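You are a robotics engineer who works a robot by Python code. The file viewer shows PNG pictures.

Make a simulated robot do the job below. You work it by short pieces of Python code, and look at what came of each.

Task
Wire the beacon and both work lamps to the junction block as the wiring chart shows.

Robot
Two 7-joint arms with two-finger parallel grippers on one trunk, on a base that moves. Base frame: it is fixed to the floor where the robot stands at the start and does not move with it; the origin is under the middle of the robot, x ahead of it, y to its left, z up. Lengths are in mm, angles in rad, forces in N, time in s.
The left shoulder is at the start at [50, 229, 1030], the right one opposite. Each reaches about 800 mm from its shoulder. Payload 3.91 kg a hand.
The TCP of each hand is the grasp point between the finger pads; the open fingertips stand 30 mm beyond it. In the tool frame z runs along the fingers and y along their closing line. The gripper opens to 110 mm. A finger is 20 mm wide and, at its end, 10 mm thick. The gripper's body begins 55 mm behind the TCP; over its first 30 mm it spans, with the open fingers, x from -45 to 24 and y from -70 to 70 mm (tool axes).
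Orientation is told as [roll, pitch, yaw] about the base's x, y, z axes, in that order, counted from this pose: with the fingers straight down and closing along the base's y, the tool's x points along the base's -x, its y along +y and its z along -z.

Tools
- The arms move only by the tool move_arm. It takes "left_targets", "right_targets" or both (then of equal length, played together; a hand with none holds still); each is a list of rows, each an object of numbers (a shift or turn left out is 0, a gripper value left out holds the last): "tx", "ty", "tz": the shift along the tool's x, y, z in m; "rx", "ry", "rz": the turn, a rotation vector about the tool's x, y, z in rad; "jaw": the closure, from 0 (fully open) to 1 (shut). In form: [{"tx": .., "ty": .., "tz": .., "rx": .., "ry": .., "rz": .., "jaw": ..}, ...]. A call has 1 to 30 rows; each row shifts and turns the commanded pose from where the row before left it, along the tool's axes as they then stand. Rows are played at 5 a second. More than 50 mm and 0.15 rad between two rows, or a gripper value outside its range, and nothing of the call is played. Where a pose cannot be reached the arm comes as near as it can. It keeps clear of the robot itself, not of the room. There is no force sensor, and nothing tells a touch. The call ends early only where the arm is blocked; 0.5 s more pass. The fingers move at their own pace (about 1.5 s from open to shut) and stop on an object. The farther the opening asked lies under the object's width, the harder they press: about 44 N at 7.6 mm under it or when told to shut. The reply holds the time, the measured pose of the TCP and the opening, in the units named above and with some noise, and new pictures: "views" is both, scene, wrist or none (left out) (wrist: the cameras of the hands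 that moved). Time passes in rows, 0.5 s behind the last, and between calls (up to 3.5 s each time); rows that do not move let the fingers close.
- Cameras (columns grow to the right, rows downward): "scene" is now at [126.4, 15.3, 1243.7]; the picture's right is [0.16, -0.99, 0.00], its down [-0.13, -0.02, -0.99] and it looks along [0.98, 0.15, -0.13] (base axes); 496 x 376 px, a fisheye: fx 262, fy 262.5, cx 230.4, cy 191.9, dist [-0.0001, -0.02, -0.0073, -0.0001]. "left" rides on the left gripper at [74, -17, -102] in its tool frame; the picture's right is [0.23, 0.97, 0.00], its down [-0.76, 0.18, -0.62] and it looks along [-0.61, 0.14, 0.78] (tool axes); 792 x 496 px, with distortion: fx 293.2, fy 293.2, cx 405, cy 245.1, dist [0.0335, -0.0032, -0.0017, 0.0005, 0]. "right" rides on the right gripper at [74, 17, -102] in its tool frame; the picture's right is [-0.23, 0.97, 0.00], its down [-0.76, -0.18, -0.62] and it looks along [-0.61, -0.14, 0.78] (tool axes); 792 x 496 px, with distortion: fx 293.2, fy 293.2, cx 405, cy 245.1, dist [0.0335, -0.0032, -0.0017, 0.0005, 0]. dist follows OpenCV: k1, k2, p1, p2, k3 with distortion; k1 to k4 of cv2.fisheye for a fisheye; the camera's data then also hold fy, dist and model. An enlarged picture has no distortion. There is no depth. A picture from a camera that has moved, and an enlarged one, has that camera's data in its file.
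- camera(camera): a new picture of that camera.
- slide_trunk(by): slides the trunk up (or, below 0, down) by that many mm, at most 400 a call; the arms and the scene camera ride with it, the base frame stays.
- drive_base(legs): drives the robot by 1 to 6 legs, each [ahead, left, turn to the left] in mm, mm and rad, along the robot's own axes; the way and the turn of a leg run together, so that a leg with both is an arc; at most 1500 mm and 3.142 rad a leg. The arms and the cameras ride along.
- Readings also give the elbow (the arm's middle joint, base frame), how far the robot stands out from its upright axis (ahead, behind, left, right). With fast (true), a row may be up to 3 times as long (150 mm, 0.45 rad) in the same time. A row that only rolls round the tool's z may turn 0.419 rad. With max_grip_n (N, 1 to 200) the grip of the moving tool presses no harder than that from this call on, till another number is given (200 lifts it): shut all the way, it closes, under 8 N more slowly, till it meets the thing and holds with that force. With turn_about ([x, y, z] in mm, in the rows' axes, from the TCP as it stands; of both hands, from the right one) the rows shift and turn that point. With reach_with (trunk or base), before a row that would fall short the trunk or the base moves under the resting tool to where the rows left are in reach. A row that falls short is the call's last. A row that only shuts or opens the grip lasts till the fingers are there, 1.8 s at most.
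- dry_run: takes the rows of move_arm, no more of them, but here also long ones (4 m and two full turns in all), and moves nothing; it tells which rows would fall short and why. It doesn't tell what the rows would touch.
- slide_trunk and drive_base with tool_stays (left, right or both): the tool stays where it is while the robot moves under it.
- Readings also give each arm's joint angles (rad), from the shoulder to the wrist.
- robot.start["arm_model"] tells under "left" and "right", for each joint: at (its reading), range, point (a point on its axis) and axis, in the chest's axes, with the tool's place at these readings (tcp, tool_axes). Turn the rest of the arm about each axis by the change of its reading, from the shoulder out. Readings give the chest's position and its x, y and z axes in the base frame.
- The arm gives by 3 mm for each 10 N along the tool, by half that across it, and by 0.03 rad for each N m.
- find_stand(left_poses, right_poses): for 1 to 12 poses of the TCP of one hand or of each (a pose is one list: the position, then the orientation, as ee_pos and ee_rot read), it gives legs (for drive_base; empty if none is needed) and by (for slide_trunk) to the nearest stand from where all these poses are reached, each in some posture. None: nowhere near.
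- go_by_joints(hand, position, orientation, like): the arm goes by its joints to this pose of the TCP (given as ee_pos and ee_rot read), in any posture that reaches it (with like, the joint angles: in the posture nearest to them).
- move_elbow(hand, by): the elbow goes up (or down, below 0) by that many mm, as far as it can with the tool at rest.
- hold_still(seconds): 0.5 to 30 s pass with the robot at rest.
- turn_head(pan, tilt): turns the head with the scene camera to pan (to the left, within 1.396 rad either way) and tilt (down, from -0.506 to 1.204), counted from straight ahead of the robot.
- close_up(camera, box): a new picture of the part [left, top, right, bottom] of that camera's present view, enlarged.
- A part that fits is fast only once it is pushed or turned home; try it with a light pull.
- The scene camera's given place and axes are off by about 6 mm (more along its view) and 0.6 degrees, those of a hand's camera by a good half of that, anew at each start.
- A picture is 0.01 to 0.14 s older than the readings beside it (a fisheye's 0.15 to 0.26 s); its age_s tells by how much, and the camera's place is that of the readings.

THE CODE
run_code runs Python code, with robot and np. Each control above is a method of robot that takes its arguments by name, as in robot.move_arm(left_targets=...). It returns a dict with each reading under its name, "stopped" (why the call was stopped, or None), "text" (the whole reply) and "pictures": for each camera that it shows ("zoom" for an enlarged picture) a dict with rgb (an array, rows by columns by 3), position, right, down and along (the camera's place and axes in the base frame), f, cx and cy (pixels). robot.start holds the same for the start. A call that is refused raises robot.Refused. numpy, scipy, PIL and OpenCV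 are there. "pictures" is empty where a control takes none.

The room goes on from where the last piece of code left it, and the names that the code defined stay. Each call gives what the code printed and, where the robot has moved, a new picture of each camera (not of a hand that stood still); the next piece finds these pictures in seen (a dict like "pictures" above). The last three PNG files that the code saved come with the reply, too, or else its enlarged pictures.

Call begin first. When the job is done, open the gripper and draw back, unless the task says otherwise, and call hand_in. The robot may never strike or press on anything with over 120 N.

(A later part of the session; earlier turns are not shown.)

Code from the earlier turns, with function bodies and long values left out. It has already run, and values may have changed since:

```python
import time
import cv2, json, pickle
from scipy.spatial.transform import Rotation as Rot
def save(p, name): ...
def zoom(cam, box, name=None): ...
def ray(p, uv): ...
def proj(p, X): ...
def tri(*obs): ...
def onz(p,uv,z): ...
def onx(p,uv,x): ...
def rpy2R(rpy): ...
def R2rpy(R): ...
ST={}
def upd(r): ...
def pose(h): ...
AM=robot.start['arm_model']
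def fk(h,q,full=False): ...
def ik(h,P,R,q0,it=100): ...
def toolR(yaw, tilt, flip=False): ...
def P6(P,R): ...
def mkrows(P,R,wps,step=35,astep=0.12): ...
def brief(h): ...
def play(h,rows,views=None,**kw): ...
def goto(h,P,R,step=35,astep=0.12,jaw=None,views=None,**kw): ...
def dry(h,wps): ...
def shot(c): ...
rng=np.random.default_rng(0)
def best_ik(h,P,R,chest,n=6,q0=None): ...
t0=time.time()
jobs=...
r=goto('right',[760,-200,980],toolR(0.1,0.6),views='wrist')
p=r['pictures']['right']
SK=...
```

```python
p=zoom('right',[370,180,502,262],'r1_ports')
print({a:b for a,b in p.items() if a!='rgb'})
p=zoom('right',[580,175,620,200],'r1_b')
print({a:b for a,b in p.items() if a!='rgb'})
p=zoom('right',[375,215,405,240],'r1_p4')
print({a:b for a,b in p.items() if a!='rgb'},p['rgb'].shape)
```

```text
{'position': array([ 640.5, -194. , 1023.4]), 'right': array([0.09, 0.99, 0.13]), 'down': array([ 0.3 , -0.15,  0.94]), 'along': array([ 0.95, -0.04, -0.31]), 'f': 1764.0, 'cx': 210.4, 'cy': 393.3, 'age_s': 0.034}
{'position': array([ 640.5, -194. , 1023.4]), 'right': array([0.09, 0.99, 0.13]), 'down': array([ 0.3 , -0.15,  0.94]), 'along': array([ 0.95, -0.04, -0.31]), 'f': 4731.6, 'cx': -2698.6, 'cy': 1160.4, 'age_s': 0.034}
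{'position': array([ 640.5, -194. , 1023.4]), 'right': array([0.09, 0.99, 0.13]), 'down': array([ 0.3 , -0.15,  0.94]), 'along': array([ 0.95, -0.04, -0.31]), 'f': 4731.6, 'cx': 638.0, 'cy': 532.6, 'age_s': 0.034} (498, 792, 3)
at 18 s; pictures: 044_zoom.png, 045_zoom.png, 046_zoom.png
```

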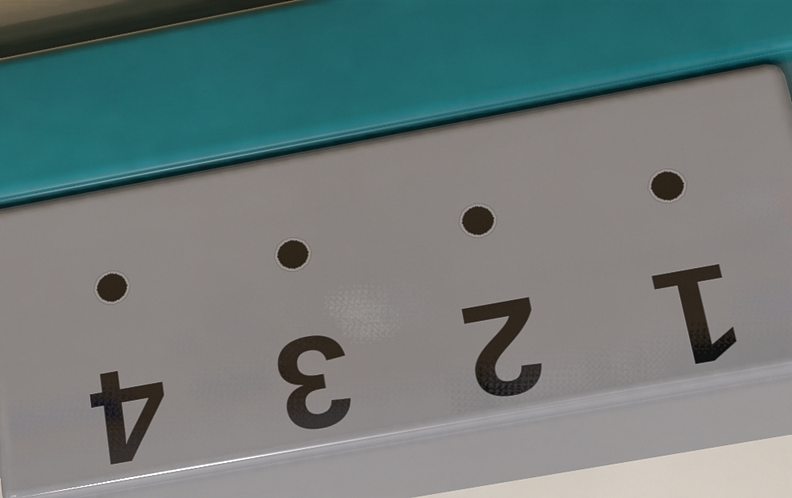

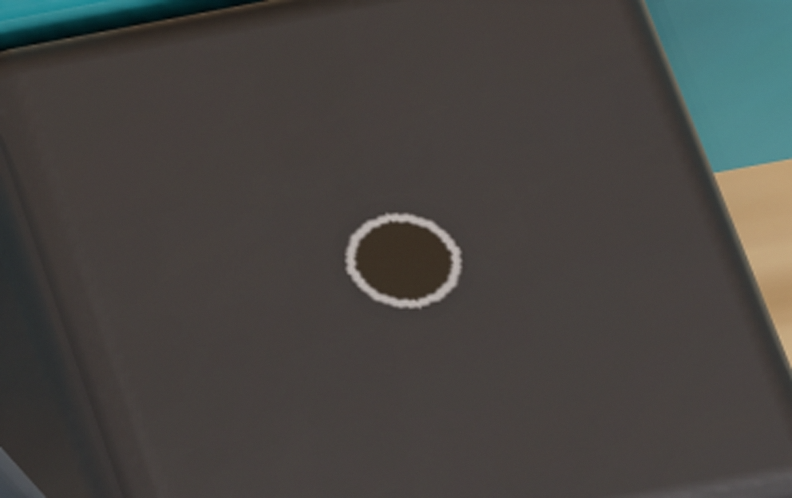

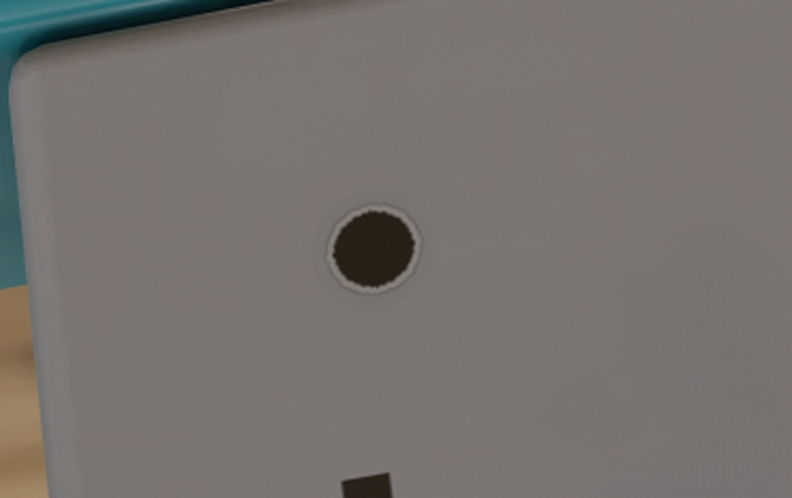

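```python
from scipy import ndimage as ndi
from scipy.optimize import least_squares
BYAW=0.065
def baxes(): return np.array([np.cos(BYAW),np.sin(BYAW),0]),np.array([-np.sin(BYAW),np.cos(BYAW),0]),np.array([0,0,1.])
def rectify(p,C,ex,ey,half,res):
    hx,hy=(half if hasattr(half,'__len__') else (half,half))
    a=np.arange(-hx,hx+1e-6,res);b=np.arange(-hy,hy+1e-6,res)
    G=np.array(C)+a[None,:,None]*ex+b[:,None,None]*ey
    uv=proj(p,G.reshape(-1,3)).reshape(len(b),len(a),2).astype(np.float32)
    return cv2.remap(p['rgb'],uv[...,0],uv[...,1],cv2.INTER_LINEAR)
def zoom_at(cam,full,X,rad_mm,minpx=24):
    u=proj(full,X);d=np.linalg.norm(np.array(X)-full['position'])
    c=(np.array(X)-full['position'])@full['along']/d
    if c<0.3: return None
    H,W=full['rgb'].shape[:2]
    s=max(minpx,rad_mm*full['f']/d/(c**2 if cam!='scene' else 1))
    if not(5<u[0]<W-5 and 5<u[1]<H-5): return None
    return zoom(cam,[max(0,u[0]-s),max(0,u[1]-s),min(W,u[0]+s),min(H,u[1]+s)])
def find_socket(z,C,half=16):
    n,l,u=baxes();res=0.1
    im=rectify(z,C,-l,-u,half,res);g=ndi.gaussian_filter(im.astype(float).mean(2),1.0)
    yy,xx=np.mgrid[-45:46,-45:46];rr=np.hypot(xx,yy)*res
    T=np.where(rr<3.3,-1.,np.where(rr<3.9,1.,0.)).astype(np.float32)
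    m=cv2.matchTemplate(g.astype(np.float32),T,cv2.TM_CCOEFF_NORMED,mask=(rr<4.2).astype(np.float32))
    m=np.nan_to_num(m,nan=-1,posinf=-1,neginf=-1);m[m>1.001]=-1
    iy,ix=np.unravel_index(m.argmax(),m.shape);c=np.array([ix+45.,iy+45.]);sc=m.max()
    for it in range(2):
        th=np.linspace(0,2*np.pi,72,endpoint=False);rs=np.arange(24,42,0.25)
        pr=ndi.map_coordinates(g,[c[1]+np.outer(np.sin(th),rs),c[0]+np.outer(np.cos(th),rs)],order=1)
        gr=ndi.gaussian_filter1d(pr,4,axis=1,order=1);re=rs[gr.argmax(1)]
        pts=c+np.stack([np.cos(th),np.sin(th)],1)*re[:,None]
        s=least_squares(lambda x:np.hypot(*(pts-x[:2]).T)-x[2],[*c,33],loss='soft_l1')
        c=s.x[:2];rms=np.sqrt(np.mean(s.fun**2))*res
    X=np.array(C)+(c[0]*res-half)*(-l)+(c[1]*res-half)*(-u)
    im=im.copy();cv2.circle(im,(int(round(c[0])),int(round(c[1]))),2,(255,0,0),-1)
    return X,sc,s.x[2]*res,rms,im
OBS=[];VIEWS=[]
def camM(p): return np.array([p['right'],p['down'],p['along']]).T
def collect(cam,names=None,half=16):
    full=shot(cam);vi=len(VIEWS)
    VIEWS.append(dict(cam=cam,pos=np.array(full['position']),M=camM(full),ee=pose(cam) if cam!='scene' else None,full=full,st=dict(ST)))
    ims=[];msg=[]
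    for k in names or SK:
        z=zoom_at(cam,full,SK[k],half+4)
        if z is None: continue
        X,sc,rad,rms,im=find_socket(z,SK[k],half)
        ok=sc>0.6 and rms<0.15 and 3.0<rad<3.7
        if ok:
            c=camM(z).T@(X-z['position']);OBS.append(dict(v=vi,cam=cam,k=k,n=c[:2]/c[2]))
            ims.append(cv2.resize(im,(110,110),interpolation=cv2.INTER_AREA))
        msg.append(f"{k}:{'ok' if ok else 'no'} {sc:.2f} {rad:.2f} {rms:.2f}")
    print(vi,cam,' | '.join(msg))
    return np.hstack(ims+[np.zeros((110,110,3),np.uint8)]*(7-len(ims)))
strips=[collect('right')]
save(np.vstack(strips),'v.png')
```

```text
0 right lampL:ok 0.92 3.36 0.04 | beacon:ok 0.93 3.32 0.04 | p1:ok 0.90 3.35 0.04 | p2:ok 0.90 3.35 0.04 | p3:ok 0.90 3.35 0.04 | p4:ok 0.90 3.35 0.04 | lampR:no 0.33 3.18 0.46
at 18 s; pictures: v.png
```

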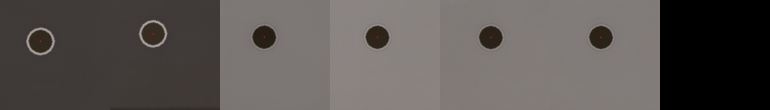

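```python
def ok_path(h,wps):
    P0_,R0_=pose(h)
    rows=mkrows(P0_,R0_,wps,400,0.8)
    t=robot.dry_run(**{h+'_targets':rows})['text']
    if not t.startswith('every row is in reach'): print(t);return False
    return True
def settle(s=0.6): upd(robot.hold_still(seconds=s))
strips=[]
for P,yaw,tilt in [([850,-330,940],0.1,0.7),([860,-400,930],0.7,0.8),([850,-280,1010],0.6,0.3),([860,-80,930],0.4,0.7),([820,-150,950],-0.3,0.6),([890,-220,905],0.1,0.9)]:
    if not ok_path('right',[(P,toolR(yaw,tilt))]): continue
    r=goto('right',P,toolR(yaw,tilt));settle();brief('right')
    if r['stopped']:break
    strips.append(collect('right'))
save(np.vstack(strips),'v.png')
```

```text
right pos [849.0, -331.8, 940.6] rot [0.0, -0.702, 0.106] w 110.0 q [1.967, 1.009, -2.135, 1.651, -1.813, 0.737, -2.45] elb [470.3, -483.7, 1152.8] stop None
1 right p1:ok 0.88 3.39 0.05 | p2:ok 0.89 3.38 0.05 | p3:ok 0.88 3.39 0.04 | p4:no 0.46 3.20 0.45 | lampR:ok 0.93 3.32 0.04
right hand would fall short: row 1 (row 1: joint 7 at its end (1 is at the shoulder); short by 44.0 mm and 0.384 rad; another posture of the arm reaches the last pose; with reach_with the robot looks for a place from which the rows are in reach)
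right hand would fall short: row 1 (row 1: joint 7 at its end (1 is at the shoulder); short by 35.0 mm and 0.244 rad; another posture of the arm reaches the last pose; with reach_with the robot looks for a place from which the rows are in reach)
right pos [863.9, -79.2, 930.4] rot [0.004, -0.7, 0.394] w 110.0 q [1.85, 0.473, -2.026, 1.555, -1.866, 0.731, -2.231] elb [576.3, -355.2, 1161.6] stop None
2 right lampL:ok 0.91 3.39 0.04 | beacon:ok 0.92 3.33 0.05 | p1:ok 0.89 3.37 0.05 | p2:no 0.43 3.14 0.44 | p3:ok 0.89 3.38 0.04 | p4:ok 0.89 3.38 0.04
right pos [820.4, -148.6, 950.0] rot [-0.003, -0.601, -0.296] w 110.0 q [1.983, 0.49, -2.066, 1.703, -1.869, 1.196, -1.553] elb [566.5, -359.6, 1195.2] stop None
3 right beacon:ok 0.92 3.38 0.05 | p1:no 0.37 3.22 0.44 | p2:ok 0.87 3.41 0.04 | p3:ok 0.87 3.41 0.04 | p4:ok 0.86 3.41 0.04 | lampR:ok 0.93 3.33 0.03
right pos [889.8, -220.1, 904.1] rot [0.002, -0.902, 0.097] w 110.0 q [1.829, 0.723, -2.162, 1.635, -2.398, 0.654, -1.742] elb [538.4, -419.7, 1142.6] stop None
4 right beacon:ok 0.92 3.38 0.05 | p1:ok 0.83 3.42 0.05 | p2:ok 0.86 3.41 0.04 | p3:ok 0.85 3.43 0.05 | p4:ok 0.85 3.43 0.05 | lampR:ok 0.93 3.34 0.04
at 27 s; pictures: scene, right, v.png
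```

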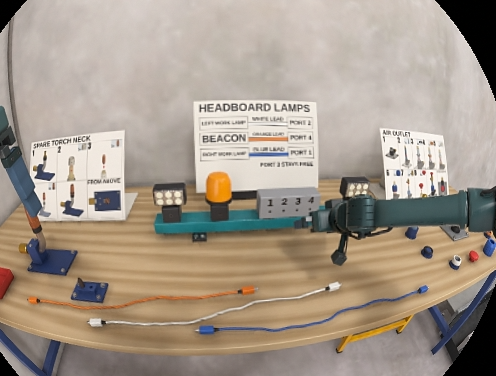

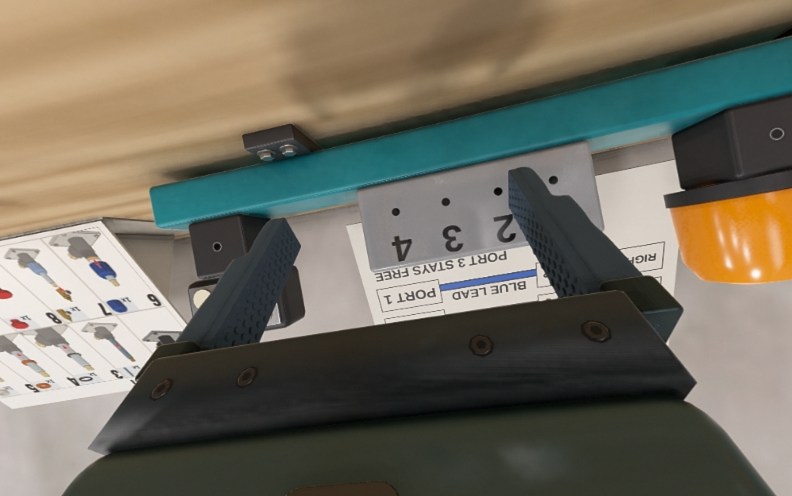

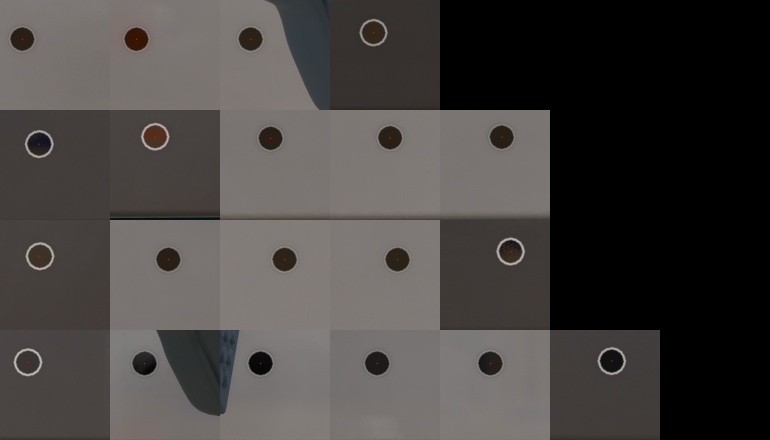

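```python
CAL={c:np.zeros(6) for c in ['left','right','scene']}
def corr_pose(pos,M,c):
    return pos+M@c[:3], M@Rot.from_rotvec(c[3:]/1000).as_matrix()
def bundle(verbose=True,sig_pose=None):
    cams=sorted(set(o['cam'] for o in OBS));ks=[k for k in SK if sum(o['k']==k for o in OBS)>=2]
    ob=[o for o in OBS if o['k'] in ks];vs=sorted(set(o['v'] for o in ob))
    x0=np.r_[np.concatenate([CAL[c] for c in cams]),np.concatenate([SK[k] for k in ks]),np.zeros(6*len(vs) if sig_pose else 0)]
    def res(x,raw=False):
        out=[];nc=6*len(cams);nk=nc+3*len(ks);cp={}
        for j,v in enumerate(vs):
            V=VIEWS[v];i=cams.index(V['cam']);c=x[6*i:6*i+6]
            if sig_pose: c=c+x[nk+6*j:nk+6*j+6]
            cp[v]=corr_pose(V['pos'],V['M'],c)
        for o in ob:
            pos,M=cp[o['v']];j=ks.index(o['k'])
            c=M.T@(x[nc+3*j:nc+3*j+3]-pos);d=np.r_[o['n'],1];d/=np.linalg.norm(d)
            e=c-d*(c@d);out.append(e)
        out=np.array(out)
        if raw:return out
        pri=[x[6*i:6*i+6]/np.array([3,3,3,5,5,5.])/(2 if c=='scene' else 1) for i,c in enumerate(cams)]
        if sig_pose: pri.append(x[nk:]/np.tile([sig_pose[0]]*3+[sig_pose[1]]*3,len(vs)))
        return np.r_[out.ravel()/0.1,np.concatenate(pri)]
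    s=least_squares(res,x0)
    cov=np.linalg.inv(s.jac.T@s.jac);sd=np.sqrt(np.diag(cov))
    for i,c in enumerate(cams):
        CAL[c]=s.x[6*i:6*i+6];print(c,CAL[c],'sd',sd[6*i:6*i+6])
    for j,k in enumerate(ks):
        a=6*len(cams)+3*j;SK[k]=s.x[a:a+3];print(k,SK[k],'sd',sd[a:a+3])
    e=res(s.x,True);print('rms mm',np.sqrt((e**2).sum(1).mean()))
    if verbose:
        for j,v in enumerate(vs):
            print(v,VIEWS[v]['cam'],np.array([np.linalg.norm(a) for a,o in zip(e,ob) if o['v']==v]), s.x[6*len(cams)+3*len(ks)+6*j:][:6] if sig_pose else '')
bundle()
for V in VIEWS:
    P,R=V['ee'];print(R.T@(V['pos']-P), Rot.from_matrix((VIEWS[0]['ee'][1].T@VIEWS[0]['M']).T@R.T@V['M']).as_rotvec()*1000)
```

```text
right [ 4.61 -9.4   2.38  3.11  0.66  8.52] sd [0.24 0.59 0.13 0.42 0.39 0.29]
lampL [969.04 171.19 873.7 ] sd [1.25 1.48 0.75]
beacon [979.99  37.9  872.58] sd [0.26 0.31 0.59]
p1 [ 988.22 -102.55  872.1 ] sd [0.23 0.26 0.54]
p2 [ 990.41 -142.65  872.01] sd [0.18 0.25 0.54]
p3 [ 993.1  -182.39  871.83] sd [0.18 0.25 0.53]
p4 [ 996.45 -222.44  871.33] sd [0.27 0.27 0.52]
lampR [1005.71 -375.77  870.59] sd [0.24 0.27 0.52]
rms mm 0.46735122821208397
0 right [0.18 0.36 0.28 0.29 0.41 0.45] 
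1 right [0.46 0.37 0.35 0.29] 
2 right [0.18 0.19 0.31 0.46 0.59] 
3 right [0.34 0.49 0.46 0.49 0.85] 
4 right [0.15 0.53 0.53 0.63 0.53 0.95] 
[  72.35   16.88 -101.96] [ 0. -0.  0.]
[  72.95   18.92 -101.25] [-2.24 -3.44 -1.11]
[  72.33   18.15 -102.82] [-1.39 -5.48 -3.5 ]
[  73.28   15.92 -104.  ] [-1.23 -3.37 -2.02]
[  74.11   16.64 -102.77] [-1.11 -5.36 -1.47]
at 27 s; pictures: none, as the robot has not moved
```

```python
bundle(sig_pose=(0.7,2))
bundle(sig_pose=(5,20))
for V in VIEWS:
    st=V['st'];P,R=fk('right',st['right_joint angles']);C=np.array(st['chest axes']).T
    P=np.array(st['chest position'])+C@P;R=C@R
    print('fk-ee',P-V['ee'][0],Rot.from_matrix(R@V['ee'][1].T).as_rotvec()*1000,'cam in fk',R.T@(V['pos']-P),st['chest position'])
```

```text
right [ 4.48 -3.08  1.04  0.74  1.88  4.72] sd [1.39 2.32 1.48 3.04 3.28 3.12]
lampL [969.05 170.6  879.51] sd [3.22 3.2  2.86]
beacon [978.05  35.87 879.3 ] sd [1.95 1.71 2.63]
p1 [ 987.82 -103.52  878.93] sd [1.68 1.64 2.5 ]
p2 [ 990.46 -143.41  878.84] sd [1.61 1.65 2.47]
p3 [ 993.15 -183.22  878.75] sd [1.61 1.67 2.46]
p4 [ 995.88 -223.01  878.64] sd [1.66 1.7  2.47]
lampR [1006.42 -376.92  878.23] sd [2.17 1.84 2.54]
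rms mm 0.020689074806008713
0 right [0.01 0.02 0.02 0.02 0.02 0.  ] [-0.1  -0.03 -0.41  0.26  0.27 -0.37]
1 right [0.01 0.03 0.02 0.01] [-0.13  0.21 -0.13 -0.44 -0.25  0.01]
2 right [0.01 0.01 0.03 0.02 0.05] [-0.25 -0.53 -0.31  0.83 -0.19  2.15]
3 right [0.02 0.02 0.01 0.03 0.02] [ 0.17 -0.39  0.4   0.93  0.06  0.11]
4 right [0.01 0.   0.01 0.02 0.02 0.02] [ 0.56  0.58  0.5  -1.47  0.41 -1.13]
right [ 0.4  -0.12 -0.01  0.04  0.05  0.19] sd [2.89 2.97 2.88 4.95 4.95 4.94]
lampL [969.2  166.8  880.18] sd [11.15 12.61  6.89]
beacon [978.73  31.87 880.31] sd [8.92 7.09 5.86]
p1 [ 987.77 -108.38  880.77] sd [7.56 4.85 5.24]
p2 [ 990.32 -148.36  880.89] sd [7.37 4.7  5.17]
p3 [ 992.83 -188.26  881.02] sd [7.32 4.69 5.14]
p4 [ 995.43 -228.1   881.13] sd [7.43 4.81 5.16]
lampR [1005.4  -382.02  881.56] sd [9.06 6.68 5.7 ]
rms mm 0.01518491155290385
0 right [0.   0.01 0.02 0.01 0.02 0.  ] [-0.34 -0.02 -0.74  1.12  1.27  0.46]
1 right [0.01 0.03 0.02 0.  ] [ 0.07  0.33 -0.29 -1.55 -0.72  0.29]
2 right [0.   0.01 0.02 0.03 0.03] [ 0.05 -0.87 -1.54  3.73  0.18  3.13]
3 right [0.   0.01 0.01 0.02 0.  ] [ 0.7  -0.26  1.56  0.16 -0.43  0.87]
4 right [0.   0.01 0.01 0.02 0.01 0.  ] [ 0.62  0.49  0.99 -2.84  0.54 -1.76]
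fk-ee [ 1.5  -1.46 -1.35] [2.75 0.51 0.79] cam in fk [  72.75   18.7  -103.76] [250.3, -1.1, 1091.0]
fk-ee [ 2.   -0.07 -0.28] [-0.35  2.25 -2.46] cam in fk [  74.55   18.89 -102.6 ] [251.3, -1.0, 1092.5]
fk-ee [ 0.87 -0.38 -0.58] [-1.61  1.24 -1.36] cam in fk [  72.65   18.64 -103.59] [251.3, -1.0, 1092.3]
fk-ee [-0.23 -0.98 -0.33] [ 0.57  1.43 -1.37] cam in fk [  73.33   16.77 -104.21] [250.8, -0.5, 1090.2]
fk-ee [ 0.41 -0.7  -0.2 ] [ 0.9   1.06 -2.06] cam in fk [  74.29   17.12 -103.1 ] [250.8, -0.5, 1090.2]
at 27 s; pictures: none, as the robot has not moved
```

```python
bundle(False,sig_pose=(0.5,1.5))
def roll(h,ang):
    n=int(np.ceil(abs(ang)/0.3));return play(h,[dict(rz=ang/n)]*n)
r=goto('right',[790,-230,1000],toolR(0.1,0.8));brief('right')
print(robot.dry_run(right_targets=[dict(rz=1.57),dict(rz=1.57)])['text'])
print(robot.dry_run(right_targets=[dict(rz=-1.57),dict(rz=-1.57)])['text'])
```

```text
right [ 4.95 -4.17  1.46  0.89  2.32  5.77] sd [1.07 2.03 1.18 2.53 2.75 2.55]
lampL [969.38 171.5  878.75] sd [2.79 2.81 2.43]
beacon [978.08  36.52 878.53] sd [1.54 1.35 2.25]
p1 [ 988.04 -102.76  877.96] sd [1.3  1.29 2.13]
p2 [ 990.67 -142.66  877.84] sd [1.24 1.31 2.11]
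p3 [ 993.39 -182.46  877.69] sd [1.25 1.32 2.1 ]
p4 [ 996.15 -222.26  877.54] sd [1.3  1.34 2.1 ]
lampR [1006.76 -376.17  876.94] sd [1.75 1.42 2.15]
rms mm 0.024654907294740097
right pos [788.9, -230.9, 1001.4] rot [-0.008, -0.8, 0.103] w 110.0 q [2.155, 0.958, -2.128, 2.032, -2.046, 0.937, -1.97] elb [466.2, -472.2, 1184.0] stop None
every row is in reach
right hand would fall short: row 1, 2 (row 1: joint 3, 7 at its end (1 is at the shoulder); short by 2.0 mm and 0.314 rad; another posture of the arm reaches the last pose; with reach_with the robot looks for a place from which the rows are in reach)
at 29 s; pictures: scene, right
```

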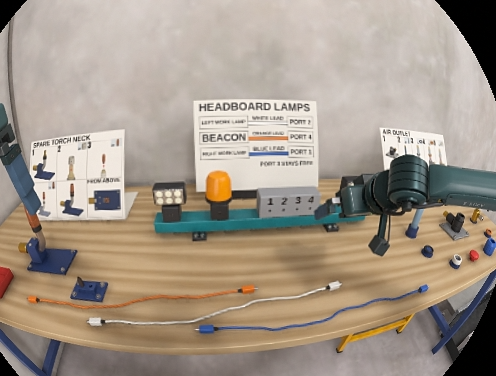

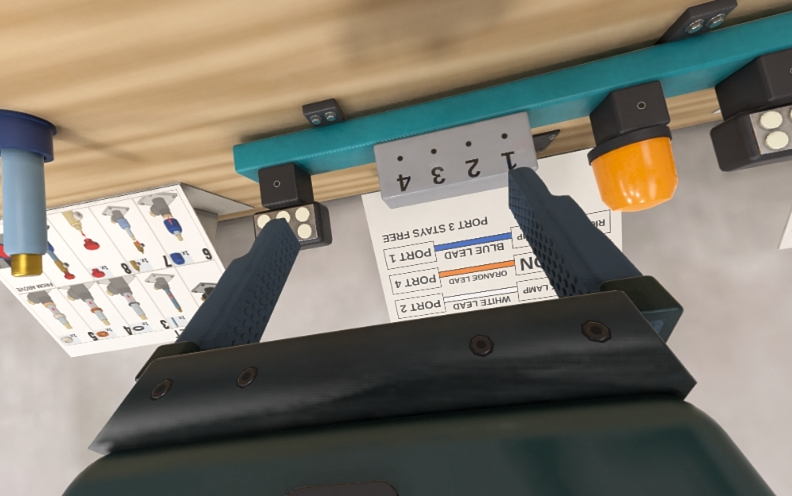

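```python
BYAW=0.068
strips=[collect('right')]
r=goto('right',[820,-200,960],toolR(0.1,1.05));settle();strips.append(collect('right'))
for i in range(3):
    r=roll('right',np.pi/3);settle();brief('right');strips.append(collect('right'))
for P,yaw,tilt in [([900,-200,930],0.07,1.2),([910,-300,930],0.3,1.1),([900,-120,920],-0.1,1.0)]:
    if not ok_path('right',[(P,toolR(yaw,tilt,True))]): continue
    r=goto('right',P,toolR(yaw,tilt,True));settle();brief('right')
    if r['stopped']:break
    strips.append(collect('right'))
save(np.vstack(strips),'v.png')
bundle(False,sig_pose=(0.5,1.5))
```

```text
5 right beacon:ok 0.92 3.28 0.04 | p1:ok 0.91 3.29 0.04 | p2:ok 0.91 3.28 0.04 | p3:ok 0.91 3.28 0.04 | p4:ok 0.91 3.28 0.04 | lampR:ok 0.92 3.28 0.04
6 right beacon:ok 0.92 3.28 0.04 | p1:ok 0.91 3.29 0.04 | p2:ok 0.91 3.29 0.04 | p3:ok 0.91 3.30 0.04 | p4:ok 0.91 3.30 0.04 | lampR:ok 0.93 3.30 0.05
right pos [820.2, -199.6, 959.5] rot [0.981, -0.446, -1.189] w 110.0 q [1.637, 0.939, -1.777, 2.021, -2.642, 0.983, -0.696] elb [497.5, -466.4, 1101.5] stop None
7 right p1:ok 0.91 3.34 0.04 | p2:ok 0.91 3.34 0.04 | p3:ok 0.90 3.34 0.04 | p4:ok 0.90 3.33 0.04 | lampR:no 0.33 3.26 0.41
right pos [819.1, -200.8, 959.0] rot [0.978, 0.45, -1.75] w 110.0 q [1.412, 0.953, -1.503, 2.023, -2.642, 1.044, 0.208] elb [497.4, -473.9, 1059.9] stop None
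8 right p1:no 0.58 3.38 0.04 | p2:ok 0.78 3.37 0.04 | p3:ok 0.89 3.36 0.04 | p4:ok 0.90 3.36 0.04 | lampR:ok 0.94 3.32 0.04
right pos [818.7, -198.8, 958.4] rot [-0.01, 1.046, -3.049] w 110.0 q [1.201, 0.925, -1.253, 2.023, -2.665, 1.108, 1.131] elb [490.0, -464.1, 1024.3] stop None
9 right lampL:no 0.41 3.38 0.43 | beacon:no 0.39 3.27 0.43 | p1:ok 0.90 3.33 0.05 | p2:ok 0.91 3.32 0.05 | p3:ok 0.91 3.32 0.05 | p4:ok 0.91 3.30 0.05 | lampR:ok 0.92 3.27 0.04
right hand would fall short: row 1 (row 1: joint 5 at its end (1 is at the shoulder); short by 17.0 mm and 0.035 rad; another posture of the arm reaches the last pose; with reach_with the robot looks for a place from which the rows are in reach)
right pos [911.1, -300.8, 929.7] rot [-0.006, 1.099, -2.849] w 110.0 q [1.285, 0.997, -1.396, 1.513, -2.164, 0.443, 0.504] elb [480.7, -478.4, 1039.8] stop None
10 right beacon:no 0.34 3.23 0.38 | p1:no 0.44 3.23 0.32 | p2:no 0.44 3.15 0.46 | p3:no 0.30 3.08 0.54 | p4:ok 0.83 3.45 0.05 | lampR:ok 0.91 3.39 0.04
right pos [898.8, -119.1, 920.6] rot [0.005, 1.004, 3.053] w 110.0 q [1.21, 0.464, -1.283, 1.562, -2.82, 1.265, 1.223] elb [568.5, -352.7, 996.4] stop None
11 right lampL:no 0.31 3.26 0.44 | beacon:no 0.43 3.24 0.37 | p1:ok 0.90 3.35 0.05 | p2:ok 0.90 3.33 0.05 | p3:ok 0.91 3.33 0.04 | p4:ok 0.91 3.32 0.04
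right [ 4.28 -5.63  0.94 -0.15  3.43  7.04] sd [0.31 0.69 0.88 1.68 1.34 1.87]
lampL [968.2  171.23 878.25] sd [2.42 2.57 1.29]
beacon [977.51  36.69 877.64] sd [0.99 0.65 0.82]
p1 [ 987.58 -102.74  876.83] sd [0.84 0.3  0.66]
p2 [ 990.39 -142.61  876.62] sd [0.82 0.25 0.64]
p3 [ 993.16 -182.49  876.4 ] sd [0.82 0.23 0.62]
p4 [ 995.93 -222.35  876.21] sd [0.83 0.23 0.61]
lampR [1007.01 -376.97  875.29] sd [0.94 0.46 0.68]
rms mm 0.030685693893362842
at 40 s; pictures: scene, right, v.png
```

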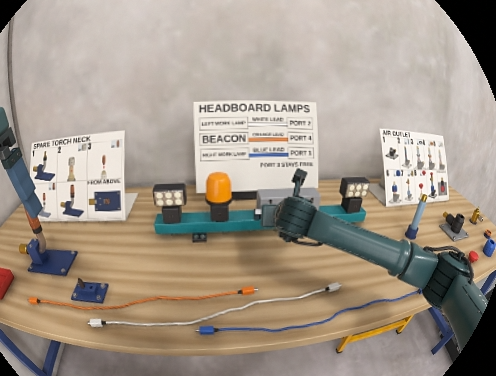

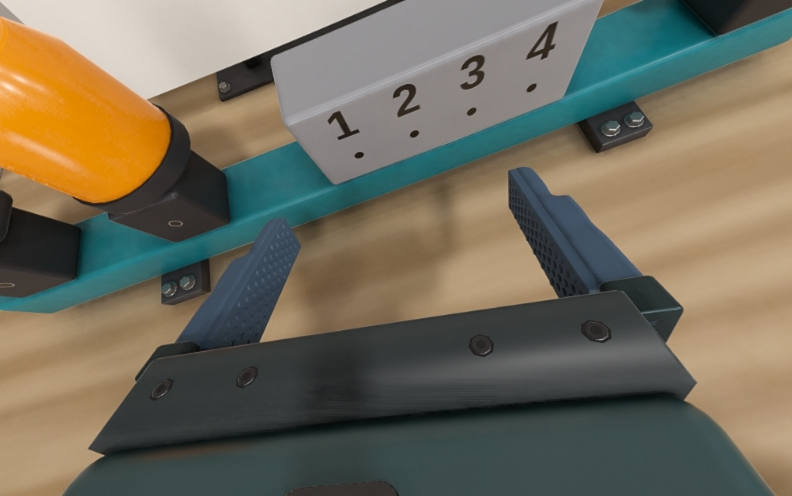

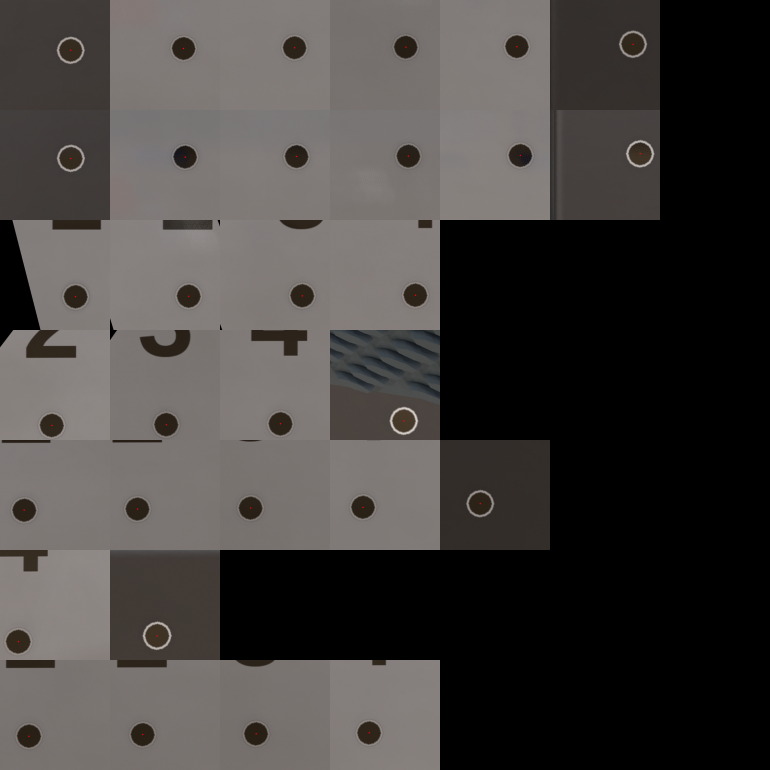

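```python
def fix(p,cam):
    q=dict(p);pos,M=corr_pose(np.array(p['position']),camM(p),CAL[cam])
    q['position']=pos;q['right'],q['down'],q['along']=M.T;return q
_shot=lambda c: robot.camera(camera=c)['pictures'][c]
def collect(cam,names=None,half=16):
    full=_shot(cam);vi=len(VIEWS)
    VIEWS.append(dict(cam=cam,pos=np.array(full['position']),M=camM(full),ee=pose(cam) if cam!='scene' else None,full=full,st=dict(ST)))
    ims=[];msg=[];ff=fix(full,cam)
    for k in names or SK:
        z=zoom_at(cam,ff,SK[k],half+6)
        if z is None: continue
        z=fix(z,cam)
        X,sc,rad,rms,im=find_socket(z,SK[k],half)
        ok=sc>0.6 and rms<0.15 and 3.0<rad<3.7
        if ok:
            c=camM(z).T@(X-z['position']);OBS.append(dict(v=vi,cam=cam,k=k,n=c[:2]/c[2]))
            ims.append(cv2.resize(im,(110,110),interpolation=cv2.INTER_AREA))
        msg.append(f"{k}:{'ok' if ok else 'no'} {sc:.2f} {rad:.2f}")
    print(vi,cam,' | '.join(msg))
    return np.hstack(ims+[np.zeros((110,110,3),np.uint8)]*(7-len(ims)))
r=goto('right',[800,-330,1020],toolR(0.07,0.55,True));brief('right')
strips=[]
for P,yaw,tilt in [([740,150,1000],0.0,0.6),([860,130,930],0.07,0.8),([860,10,930],-0.3,0.7),([830,100,960],0.3,0.6),([800,100,970],0.0,1.0)]:
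    if not ok_path('left',[(P,toolR(yaw,tilt))]): continue
    r=goto('left',P,toolR(yaw,tilt));settle();brief('left')
    if r['stopped']:break
    strips.append(collect('left',half=18))
save(np.vstack(strips),'v.png')
print(robot.dry_run(left_targets=[dict(rz=1.57),dict(rz=1.57)])['text'])
print(robot.dry_run(left_targets=[dict(rz=-1.57),dict(rz=-1.57)])['text'])
```

```text
right pos [800.1, -330.1, 1021.3] rot [0.001, 0.553, -3.072] w 110.0 q [1.396, 1.056, -1.04, 1.735, -1.89, 1.485, 0.536] elb [465.9, -489.4, 1071.7] stop None
left pos [737.1, 150.3, 997.9] rot [0.003, -0.596, -0.001] w 109.9 q [2.133, 0.716, -2.007, 2.07, -1.826, 1.189, -1.731] elb [513.9, 419.7, 1216.5] stop None
12 left lampL:ok 0.92 3.24 | beacon:no 0.57 3.34 | p1:ok 0.89 3.23 | p2:ok 0.90 3.23 | p3:ok 0.89 3.22 | p4:ok 0.89 3.22
left pos [861.3, 128.4, 932.1] rot [0.0, -0.799, 0.066] w 109.9 q [1.887, 0.482, -2.082, 1.67, -2.19, 1.002, -1.587] elb [574.1, 357.1, 1169.2] stop None
13 left lampL:ok 0.92 3.26 | beacon:no 0.80 3.22 | p1:ok 0.89 3.21
left pos [860.0, 12.1, 930.4] rot [0.002, -0.706, -0.294] w 109.9 q [1.845, 0.267, -2.012, 1.478, -1.939, 0.838, -1.972] elb [597.4, 293.4, 1166.8] stop None
14 left lampL:ok 0.92 3.24 | beacon:ok 0.91 3.24 | p1:ok 0.90 3.22 | p2:no 0.33 3.08 | p3:no 0.48 3.11 | p4:ok 0.89 3.20 | lampR:ok 0.86 3.17
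left pos [829.7, 99.2, 958.9] rot [-0.001, -0.595, 0.296] w 109.9 q [1.957, 0.346, -2.014, 1.58, -1.817, 1.232, -1.552] elb [577.2, 316.7, 1198.3] stop None
15 left lampL:ok 0.93 3.27 | beacon:no 0.31 3.11 | p1:ok 0.90 3.23
left pos [800.3, 99.1, 969.6] rot [-0.003, -1.001, 0.0] w 109.9 q [2.023, 0.482, -2.149, 1.997, -2.447, 1.14, -1.267] elb [557.9, 356.7, 1204.3] stop None
16 left lampL:ok 0.92 3.28 | beacon:ok 0.92 3.25 | p1:ok 0.90 3.24 | p2:ok 0.90 3.24 | p3:ok 0.89 3.23 | p4:ok 0.89 3.22
left hand would fall short: row 2 (row 2: joint 3, 7 at its end (1 is at the shoulder); short by 1.0 mm and 0.977 rad; another posture of the arm reaches the last pose; with reach_with the robot looks for a place from which the rows are in reach)
every row is in reach
at 54 s; pictures: scene, right, left, v.png
```

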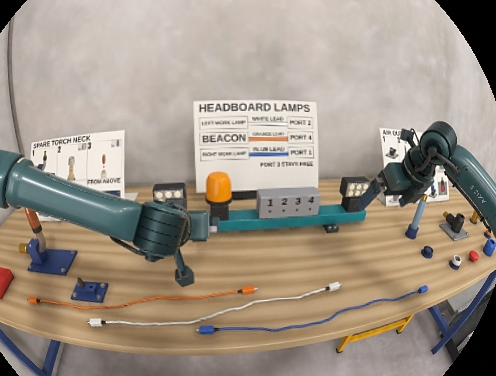

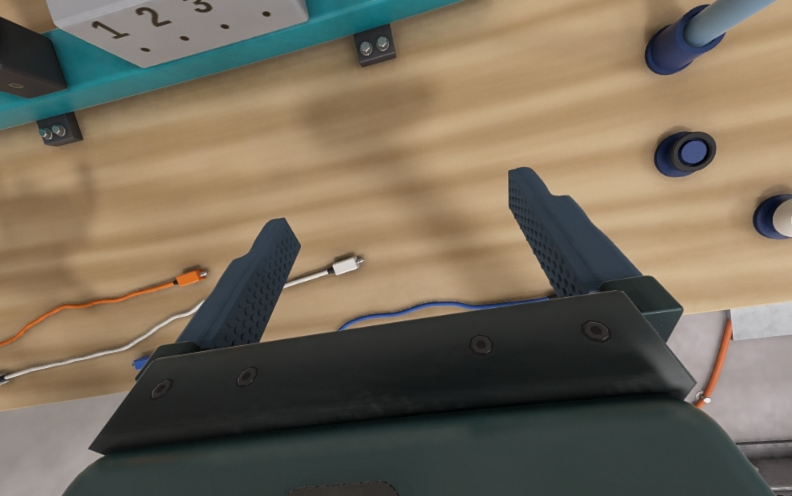

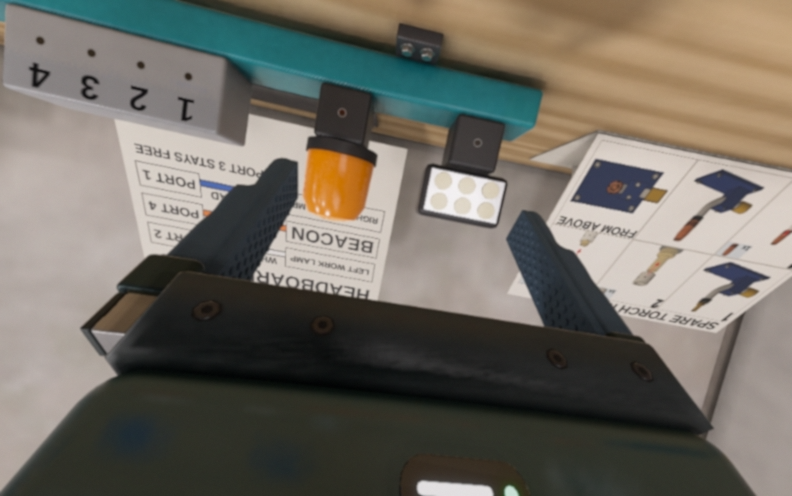

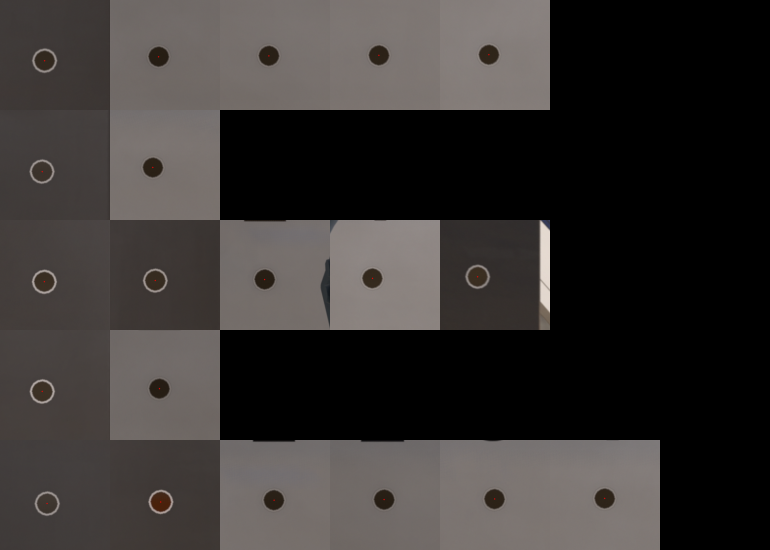

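```python
strips=[]
r=goto('left',[820,80,960],toolR(0.0,0.95))
for i in range(3):
    r=roll('left',-np.pi/3);settle();brief('left');strips.append(collect('left'))
for P,yaw,tilt in [([870,100,920],-0.1,1.05),([870,-20,920],-0.3,1.05)]:
    if not ok_path('left',[(P,toolR(yaw,tilt,True))]): continue
    r=goto('left',P,toolR(yaw,tilt,True));settle();brief('left')
    if r['stopped']:break
    strips.append(collect('left'))
r=goto('left',[780,260,1020],toolR(0.0,0.55,True));settle();brief('left')
strips.append(collect('scene',half=22))
save(np.vstack(strips),'v.png')
bundle(False,sig_pose=(0.5,1.5))
```

```text
left pos [819.8, 82.0, 961.0] rot [-0.886, -0.421, 1.251] w 109.9 q [1.772, 0.497, -1.866, 1.873, -2.452, 1.246, -0.456] elb [576.3, 360.5, 1137.9] stop None
17 left lampL:ok 0.93 3.28 | beacon:ok 0.93 3.28
left pos [820.9, 81.2, 961.1] rot [-0.88, 0.418, 1.899] w 109.9 q [1.564, 0.529, -1.611, 1.869, -2.534, 1.361, 0.424] elb [577.7, 369.3, 1085.8] stop None
18 left lampL:ok 0.93 3.29 | beacon:ok 0.93 3.29
left pos [820.8, 81.2, 961.1] rot [-0.009, 0.949, 3.138] w 109.9 q [1.316, 0.506, -1.323, 1.869, -2.663, 1.482, 1.276] elb [573.7, 362.3, 1021.3] stop None
19 left lampL:ok 0.93 3.26 | beacon:ok 0.92 3.25 | p1:ok 0.89 3.24 | p2:ok 0.89 3.23 | p3:ok 0.88 3.23 | p4:ok 0.88 3.21
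left pos [869.3, 100.1, 920.8] rot [-0.006, 1.05, 3.039] w 109.9 q [1.229, 0.564, -1.36, 1.73, -2.806, 1.143, 1.216] elb [557.2, 378.6, 1002.2] stop None
20 left lampL:ok 0.93 3.26 | beacon:ok 0.92 3.25 | p1:ok 0.89 3.23 | p2:ok 0.88 3.22 | p3:ok 0.87 3.20 | p4:ok 0.87 3.19
left pos [870.0, -21.0, 920.1] rot [0.009, 1.05, 2.85] w 109.9 q [1.253, 0.3, -1.4, 1.545, -2.789, 1.044, 1.145] elb [587.0, 301.6, 1001.7] stop None
21 left beacon:ok 0.92 3.25 | p1:ok 0.90 3.25 | p2:ok 0.90 3.24 | p3:ok 0.89 3.23 | p4:ok 0.89 3.22 | lampR:ok 0.80 3.12
left pos [779.9, 259.3, 1018.9] rot [0.0, 0.557, 3.14] w 109.9 q [1.484, 0.965, -1.168, 1.883, -1.948, 1.541, 0.848] elb [493.0, 474.2, 1081.4] stop None
22 scene lampL:ok 0.88 3.15 | beacon:ok 0.87 3.11 | p1:ok 0.84 3.24 | p2:ok 0.84 3.19 | p3:ok 0.84 3.20 | p4:ok 0.84 3.24 | lampR:ok 0.86 3.11
left [-2.72 -1.01  0.58 -1.13 -1.7  -1.2 ] sd [0.22 0.64 0.65 2.01 0.79 0.92]
right [ 3.9  -5.92  1.22 -0.54  5.88  2.73] sd [0.25 0.59 0.66 1.64 0.9  0.91]
scene [-6.7  -2.28 -0.64  4.52  0.5   7.57] sd [1.42 4.62 1.12 6.46 2.29 1.79]
lampL [967.41 171.36 876.45] sd [0.64 0.3  0.52]
beacon [977.12  36.71 876.39] sd [0.57 0.18 0.46]
p1 [ 987.36 -102.75  876.21] sd [0.56 0.17 0.44]
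p2 [ 990.29 -142.59  876.17] sd [0.56 0.17 0.44]
p3 [ 993.19 -182.43  876.12] sd [0.57 0.18 0.45]
p4 [ 996.1  -222.26  876.09] sd [0.58 0.2  0.45]
lampR [1007.5  -376.73  875.86] sd [0.67 0.39 0.5 ]
rms mm 0.030734282443861123
at 67 s; pictures: scene, left, v.png
```

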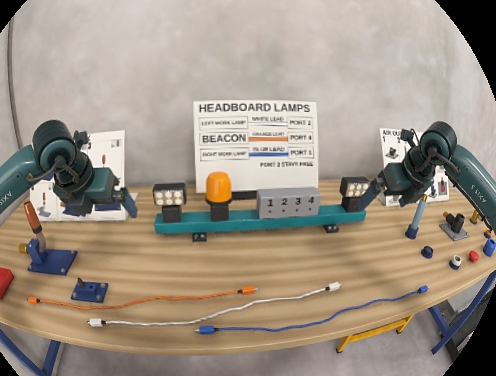

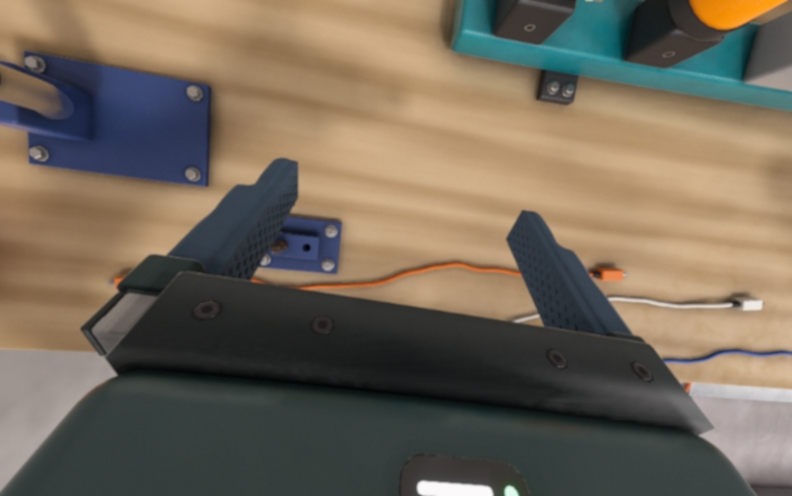

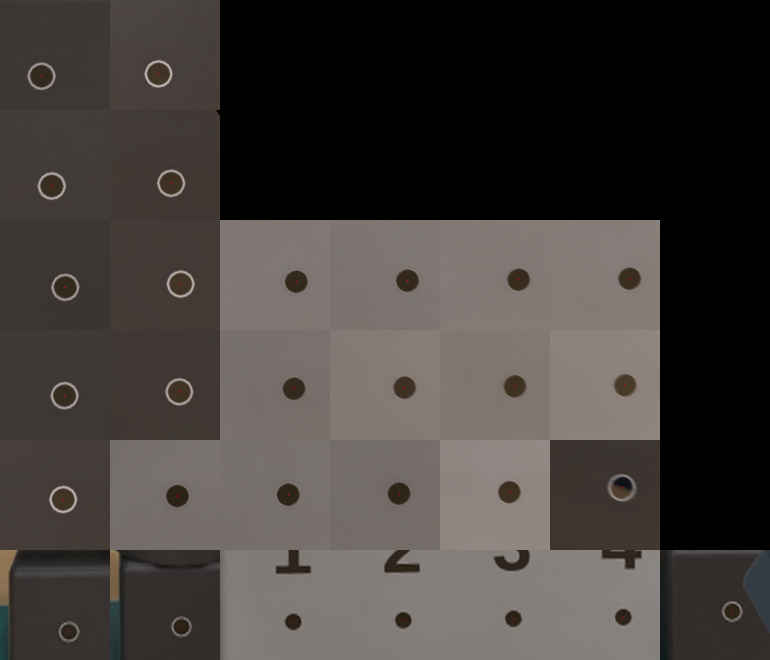

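```python
BYAW=0.073
def shot(c): return fix(_shot(c),c)
def zat(cam,X,rad=30,full=None,minpx=16):
    full=full or shot(cam)
    z=zoom_at(cam,full,X,rad,minpx)
    return None if z is None else fix(z,cam)
F={c:shot(c) for c in ['left','right','scene']}
print('whR',tri((F['scene'],(333,287)),(F['left'],(750,305)),(F['right'],(345,266))))
print('orR',tri((F['scene'],(246,291)),(F['left'],(610,274)),(F['right'],(189,277))))
X,_=tri((F['scene'],(333,287)),(F['left'],(750,305)),(F['right'],(345,266)))
WZ={c:zat(c,X,30,F[c]) for c in F}
```

```text
whR (array([ 758.63, -232.62,  810.87]), [2.27, 2.1, 0.62])
orR (array([765.45, -27.84, 809.51]), [3.2, 2.84, 0.84])
at 67 s; pictures: 268_zoom.png, 269_zoom.png, 270_zoom.png
```

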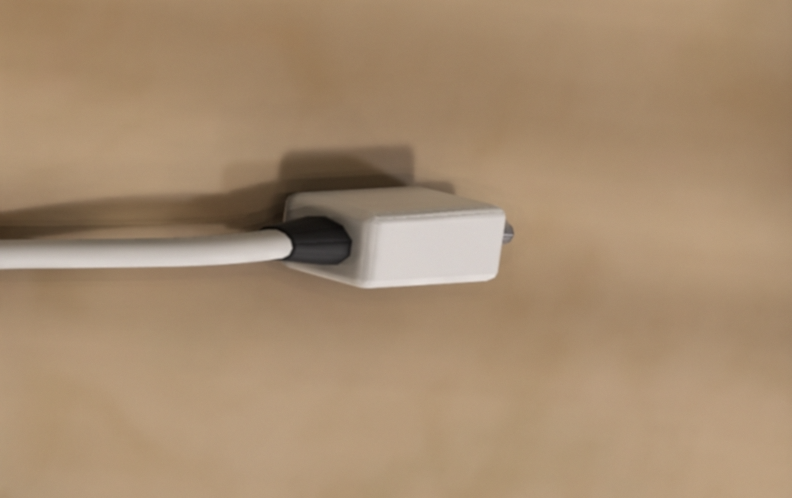

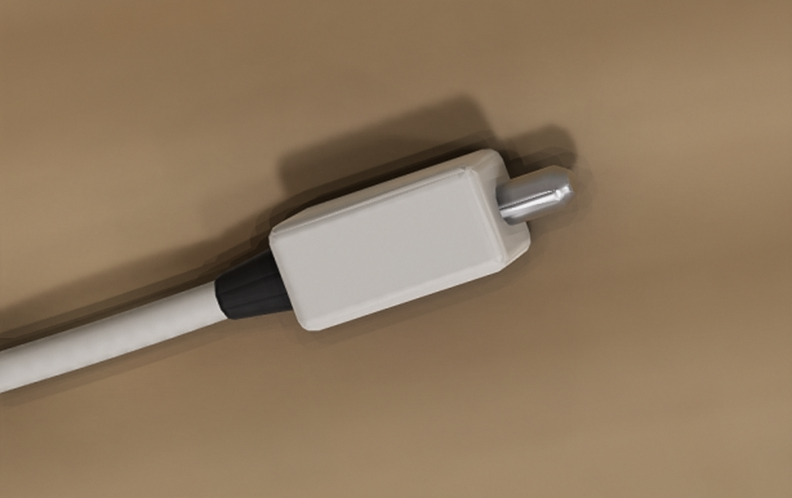

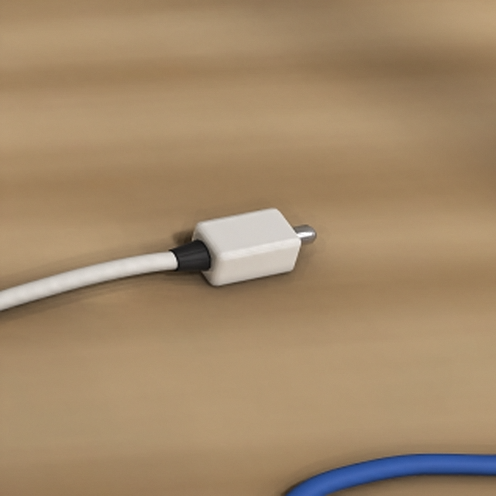

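```python
DIM=dict(L=30.,W=17.,H=17.,r=1.5,lp=11.,rp=2.75)
def sph(n=60):
    i=np.arange(n)+0.5;ph=np.arccos(1-2*i/n);th=np.pi*(1+5**.5)*i
    return np.stack([np.cos(th)*np.sin(ph),np.sin(th)*np.sin(ph),np.cos(ph)],1)
SPH=sph(160);SG=np.array([[a,b,c] for a in(-1,1) for b in(-1,1) for c in(-1,1)],float)
ANG=np.linspace(0,2*np.pi,720,endpoint=False);NN=np.stack([np.cos(ANG),np.sin(ANG)],1)
def pproj(p,X):
    c=(np.array(X)-p['position'])@camM(p)
    return np.stack([p['f']*c[...,0]/c[...,2]+p['cx'],p['f']*c[...,1]/c[...,2]+p['cy']],-1)
def body_pts(D): return ((SG*(np.array([D['L'],D['W'],D['H']])/2-D['r']))[:,None]+SPH[None]*D['r']).reshape(-1,3)
def pin_pts(D):
    th=np.linspace(0,2*np.pi,48,endpoint=False)
    ring=np.stack([np.full(48,D['L']/2),D['rp']*np.cos(th),D['rp']*np.sin(th)],1)
    return np.r_[ring,SPH*D['rp']+[D['L']/2+D['lp']-D['rp'],0,0]]
def hull(p,C,R,pts):
    u=pproj(p,C+pts@R.T);i=cv2.convexHull(u.astype(np.float32),returnPoints=False)[:,0];return u[i]
def sdist(H,x):
    e=np.roll(H,-1,0)-H;n=np.stack([e[:,1],-e[:,0]],1);n/=np.linalg.norm(n,axis=1,keepdims=True)+1e-12
    if ((H.mean(0)-H[0])@n[0])>0:n=-n
    return (x@n.T-(H*n).sum(1)).max(1)
def seg(p,col):
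    im=cv2.GaussianBlur(p['rgb'],(0,0),1.0).astype(float)+1;r,g,b=im[...,0],im[...,1],im[...,2]
    if col=='white': m=(b/r>0.80)&(b/r<1.15)&(im.mean(2)>75)
    elif col=='orange': m=(g/r<0.62)&(b/r<0.42)&(r>70)
    else: m=(b/r>1.75)&(b/g>1.45)&(b>50)
    m=cv2.morphologyEx(m.astype(np.uint8),cv2.MORPH_OPEN,np.ones((3,3),np.uint8))
    return m
def contour(p,col,C):
    m=seg(p,col);cs,_=cv2.findContours(m,cv2.RETR_EXTERNAL,cv2.CHAIN_APPROX_NONE)
    u=pproj(p,C);best=max(cs,key=lambda c: cv2.pointPolygonTest(c,(float(u[0]),float(u[1])),True) if cv2.contourArea(c)>300 else -1e9)
    c=best[:,0].astype(float);H,W=m.shape
    c=c[(c[:,0]>1)&(c[:,1]>1)&(c[:,0]<W-2)&(c[:,1]<H-2)]
    return c[::3]
def scale(p,C): return ((C-p['position'])@p['along'])/p['f']
def overlay(p,C,R,D=None,pts=None,k=1):
    D=D or DIM;im=p['rgb'].copy()
    for P_,col in((body_pts(D),(0,255,0)),(pin_pts(D),(255,0,255))):
        cv2.polylines(im,[np.round(hull(p,C,R,P_)*16).astype(np.int32)],True,col,1,cv2.LINE_AA,4)
    if pts is not None:
        for x in pts: im[int(x[1]),int(x[0])]=(255,0,0)
    return im
def yawR(y): return Rot.from_euler('z',y).as_matrix()
def tile(ims,h=400):
    return np.hstack([cv2.resize(i,(int(i.shape[1]*h/i.shape[0]),h),interpolation=cv2.INTER_AREA) for i in ims])
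cs={c:contour(WZ[c],'white',X) for c in WZ}
def res(x):
    D=dict(DIM,L=x[4],W=x[5],H=x[6],r=x[7]);R=yawR(x[3]);out=[]
    for j,c in enumerate(WZ):
        s=scale(WZ[c],x[:3]);off=x[8+2*j:10+2*j]
        out.append(sdist(hull(WZ[c],x[:3],R,body_pts(D))+off/s,cs[c])*s/0.15)
    out.append(x[8:]/np.array([1,1,.6,.6,1.5,1.5]))
    return np.concatenate(out)
x=np.r_[X,-1.45,30,17,17,1.5,np.zeros(6)]
for fs in (10,1): x=least_squares(res,x,loss='cauchy',f_scale=fs).x
print(x);DIM.update(L=x[4],W=x[5],H=x[6],r=x[7])
def shifted(p,off,C):
    q=dict(p);s=scale(p,C);q['cx']=p['cx']+off[0]/s;q['cy']=p['cy']+off[1]/s;return q
for j,c in enumerate(WZ): save(overlay(shifted(WZ[c],x[8+2*j:10+2*j],x[:3]),x[:3],yawR(x[3]),pts=cs[c]),f'v{j}.png')
```

```text
[ 764.17 -245.21  846.49   -1.36   23.33   11.04   14.28    0.    -59.27  -10.43    1.06   -1.22  -15.15   30.67]
at 67 s; pictures: v0.png, v1.png, v2.png
```

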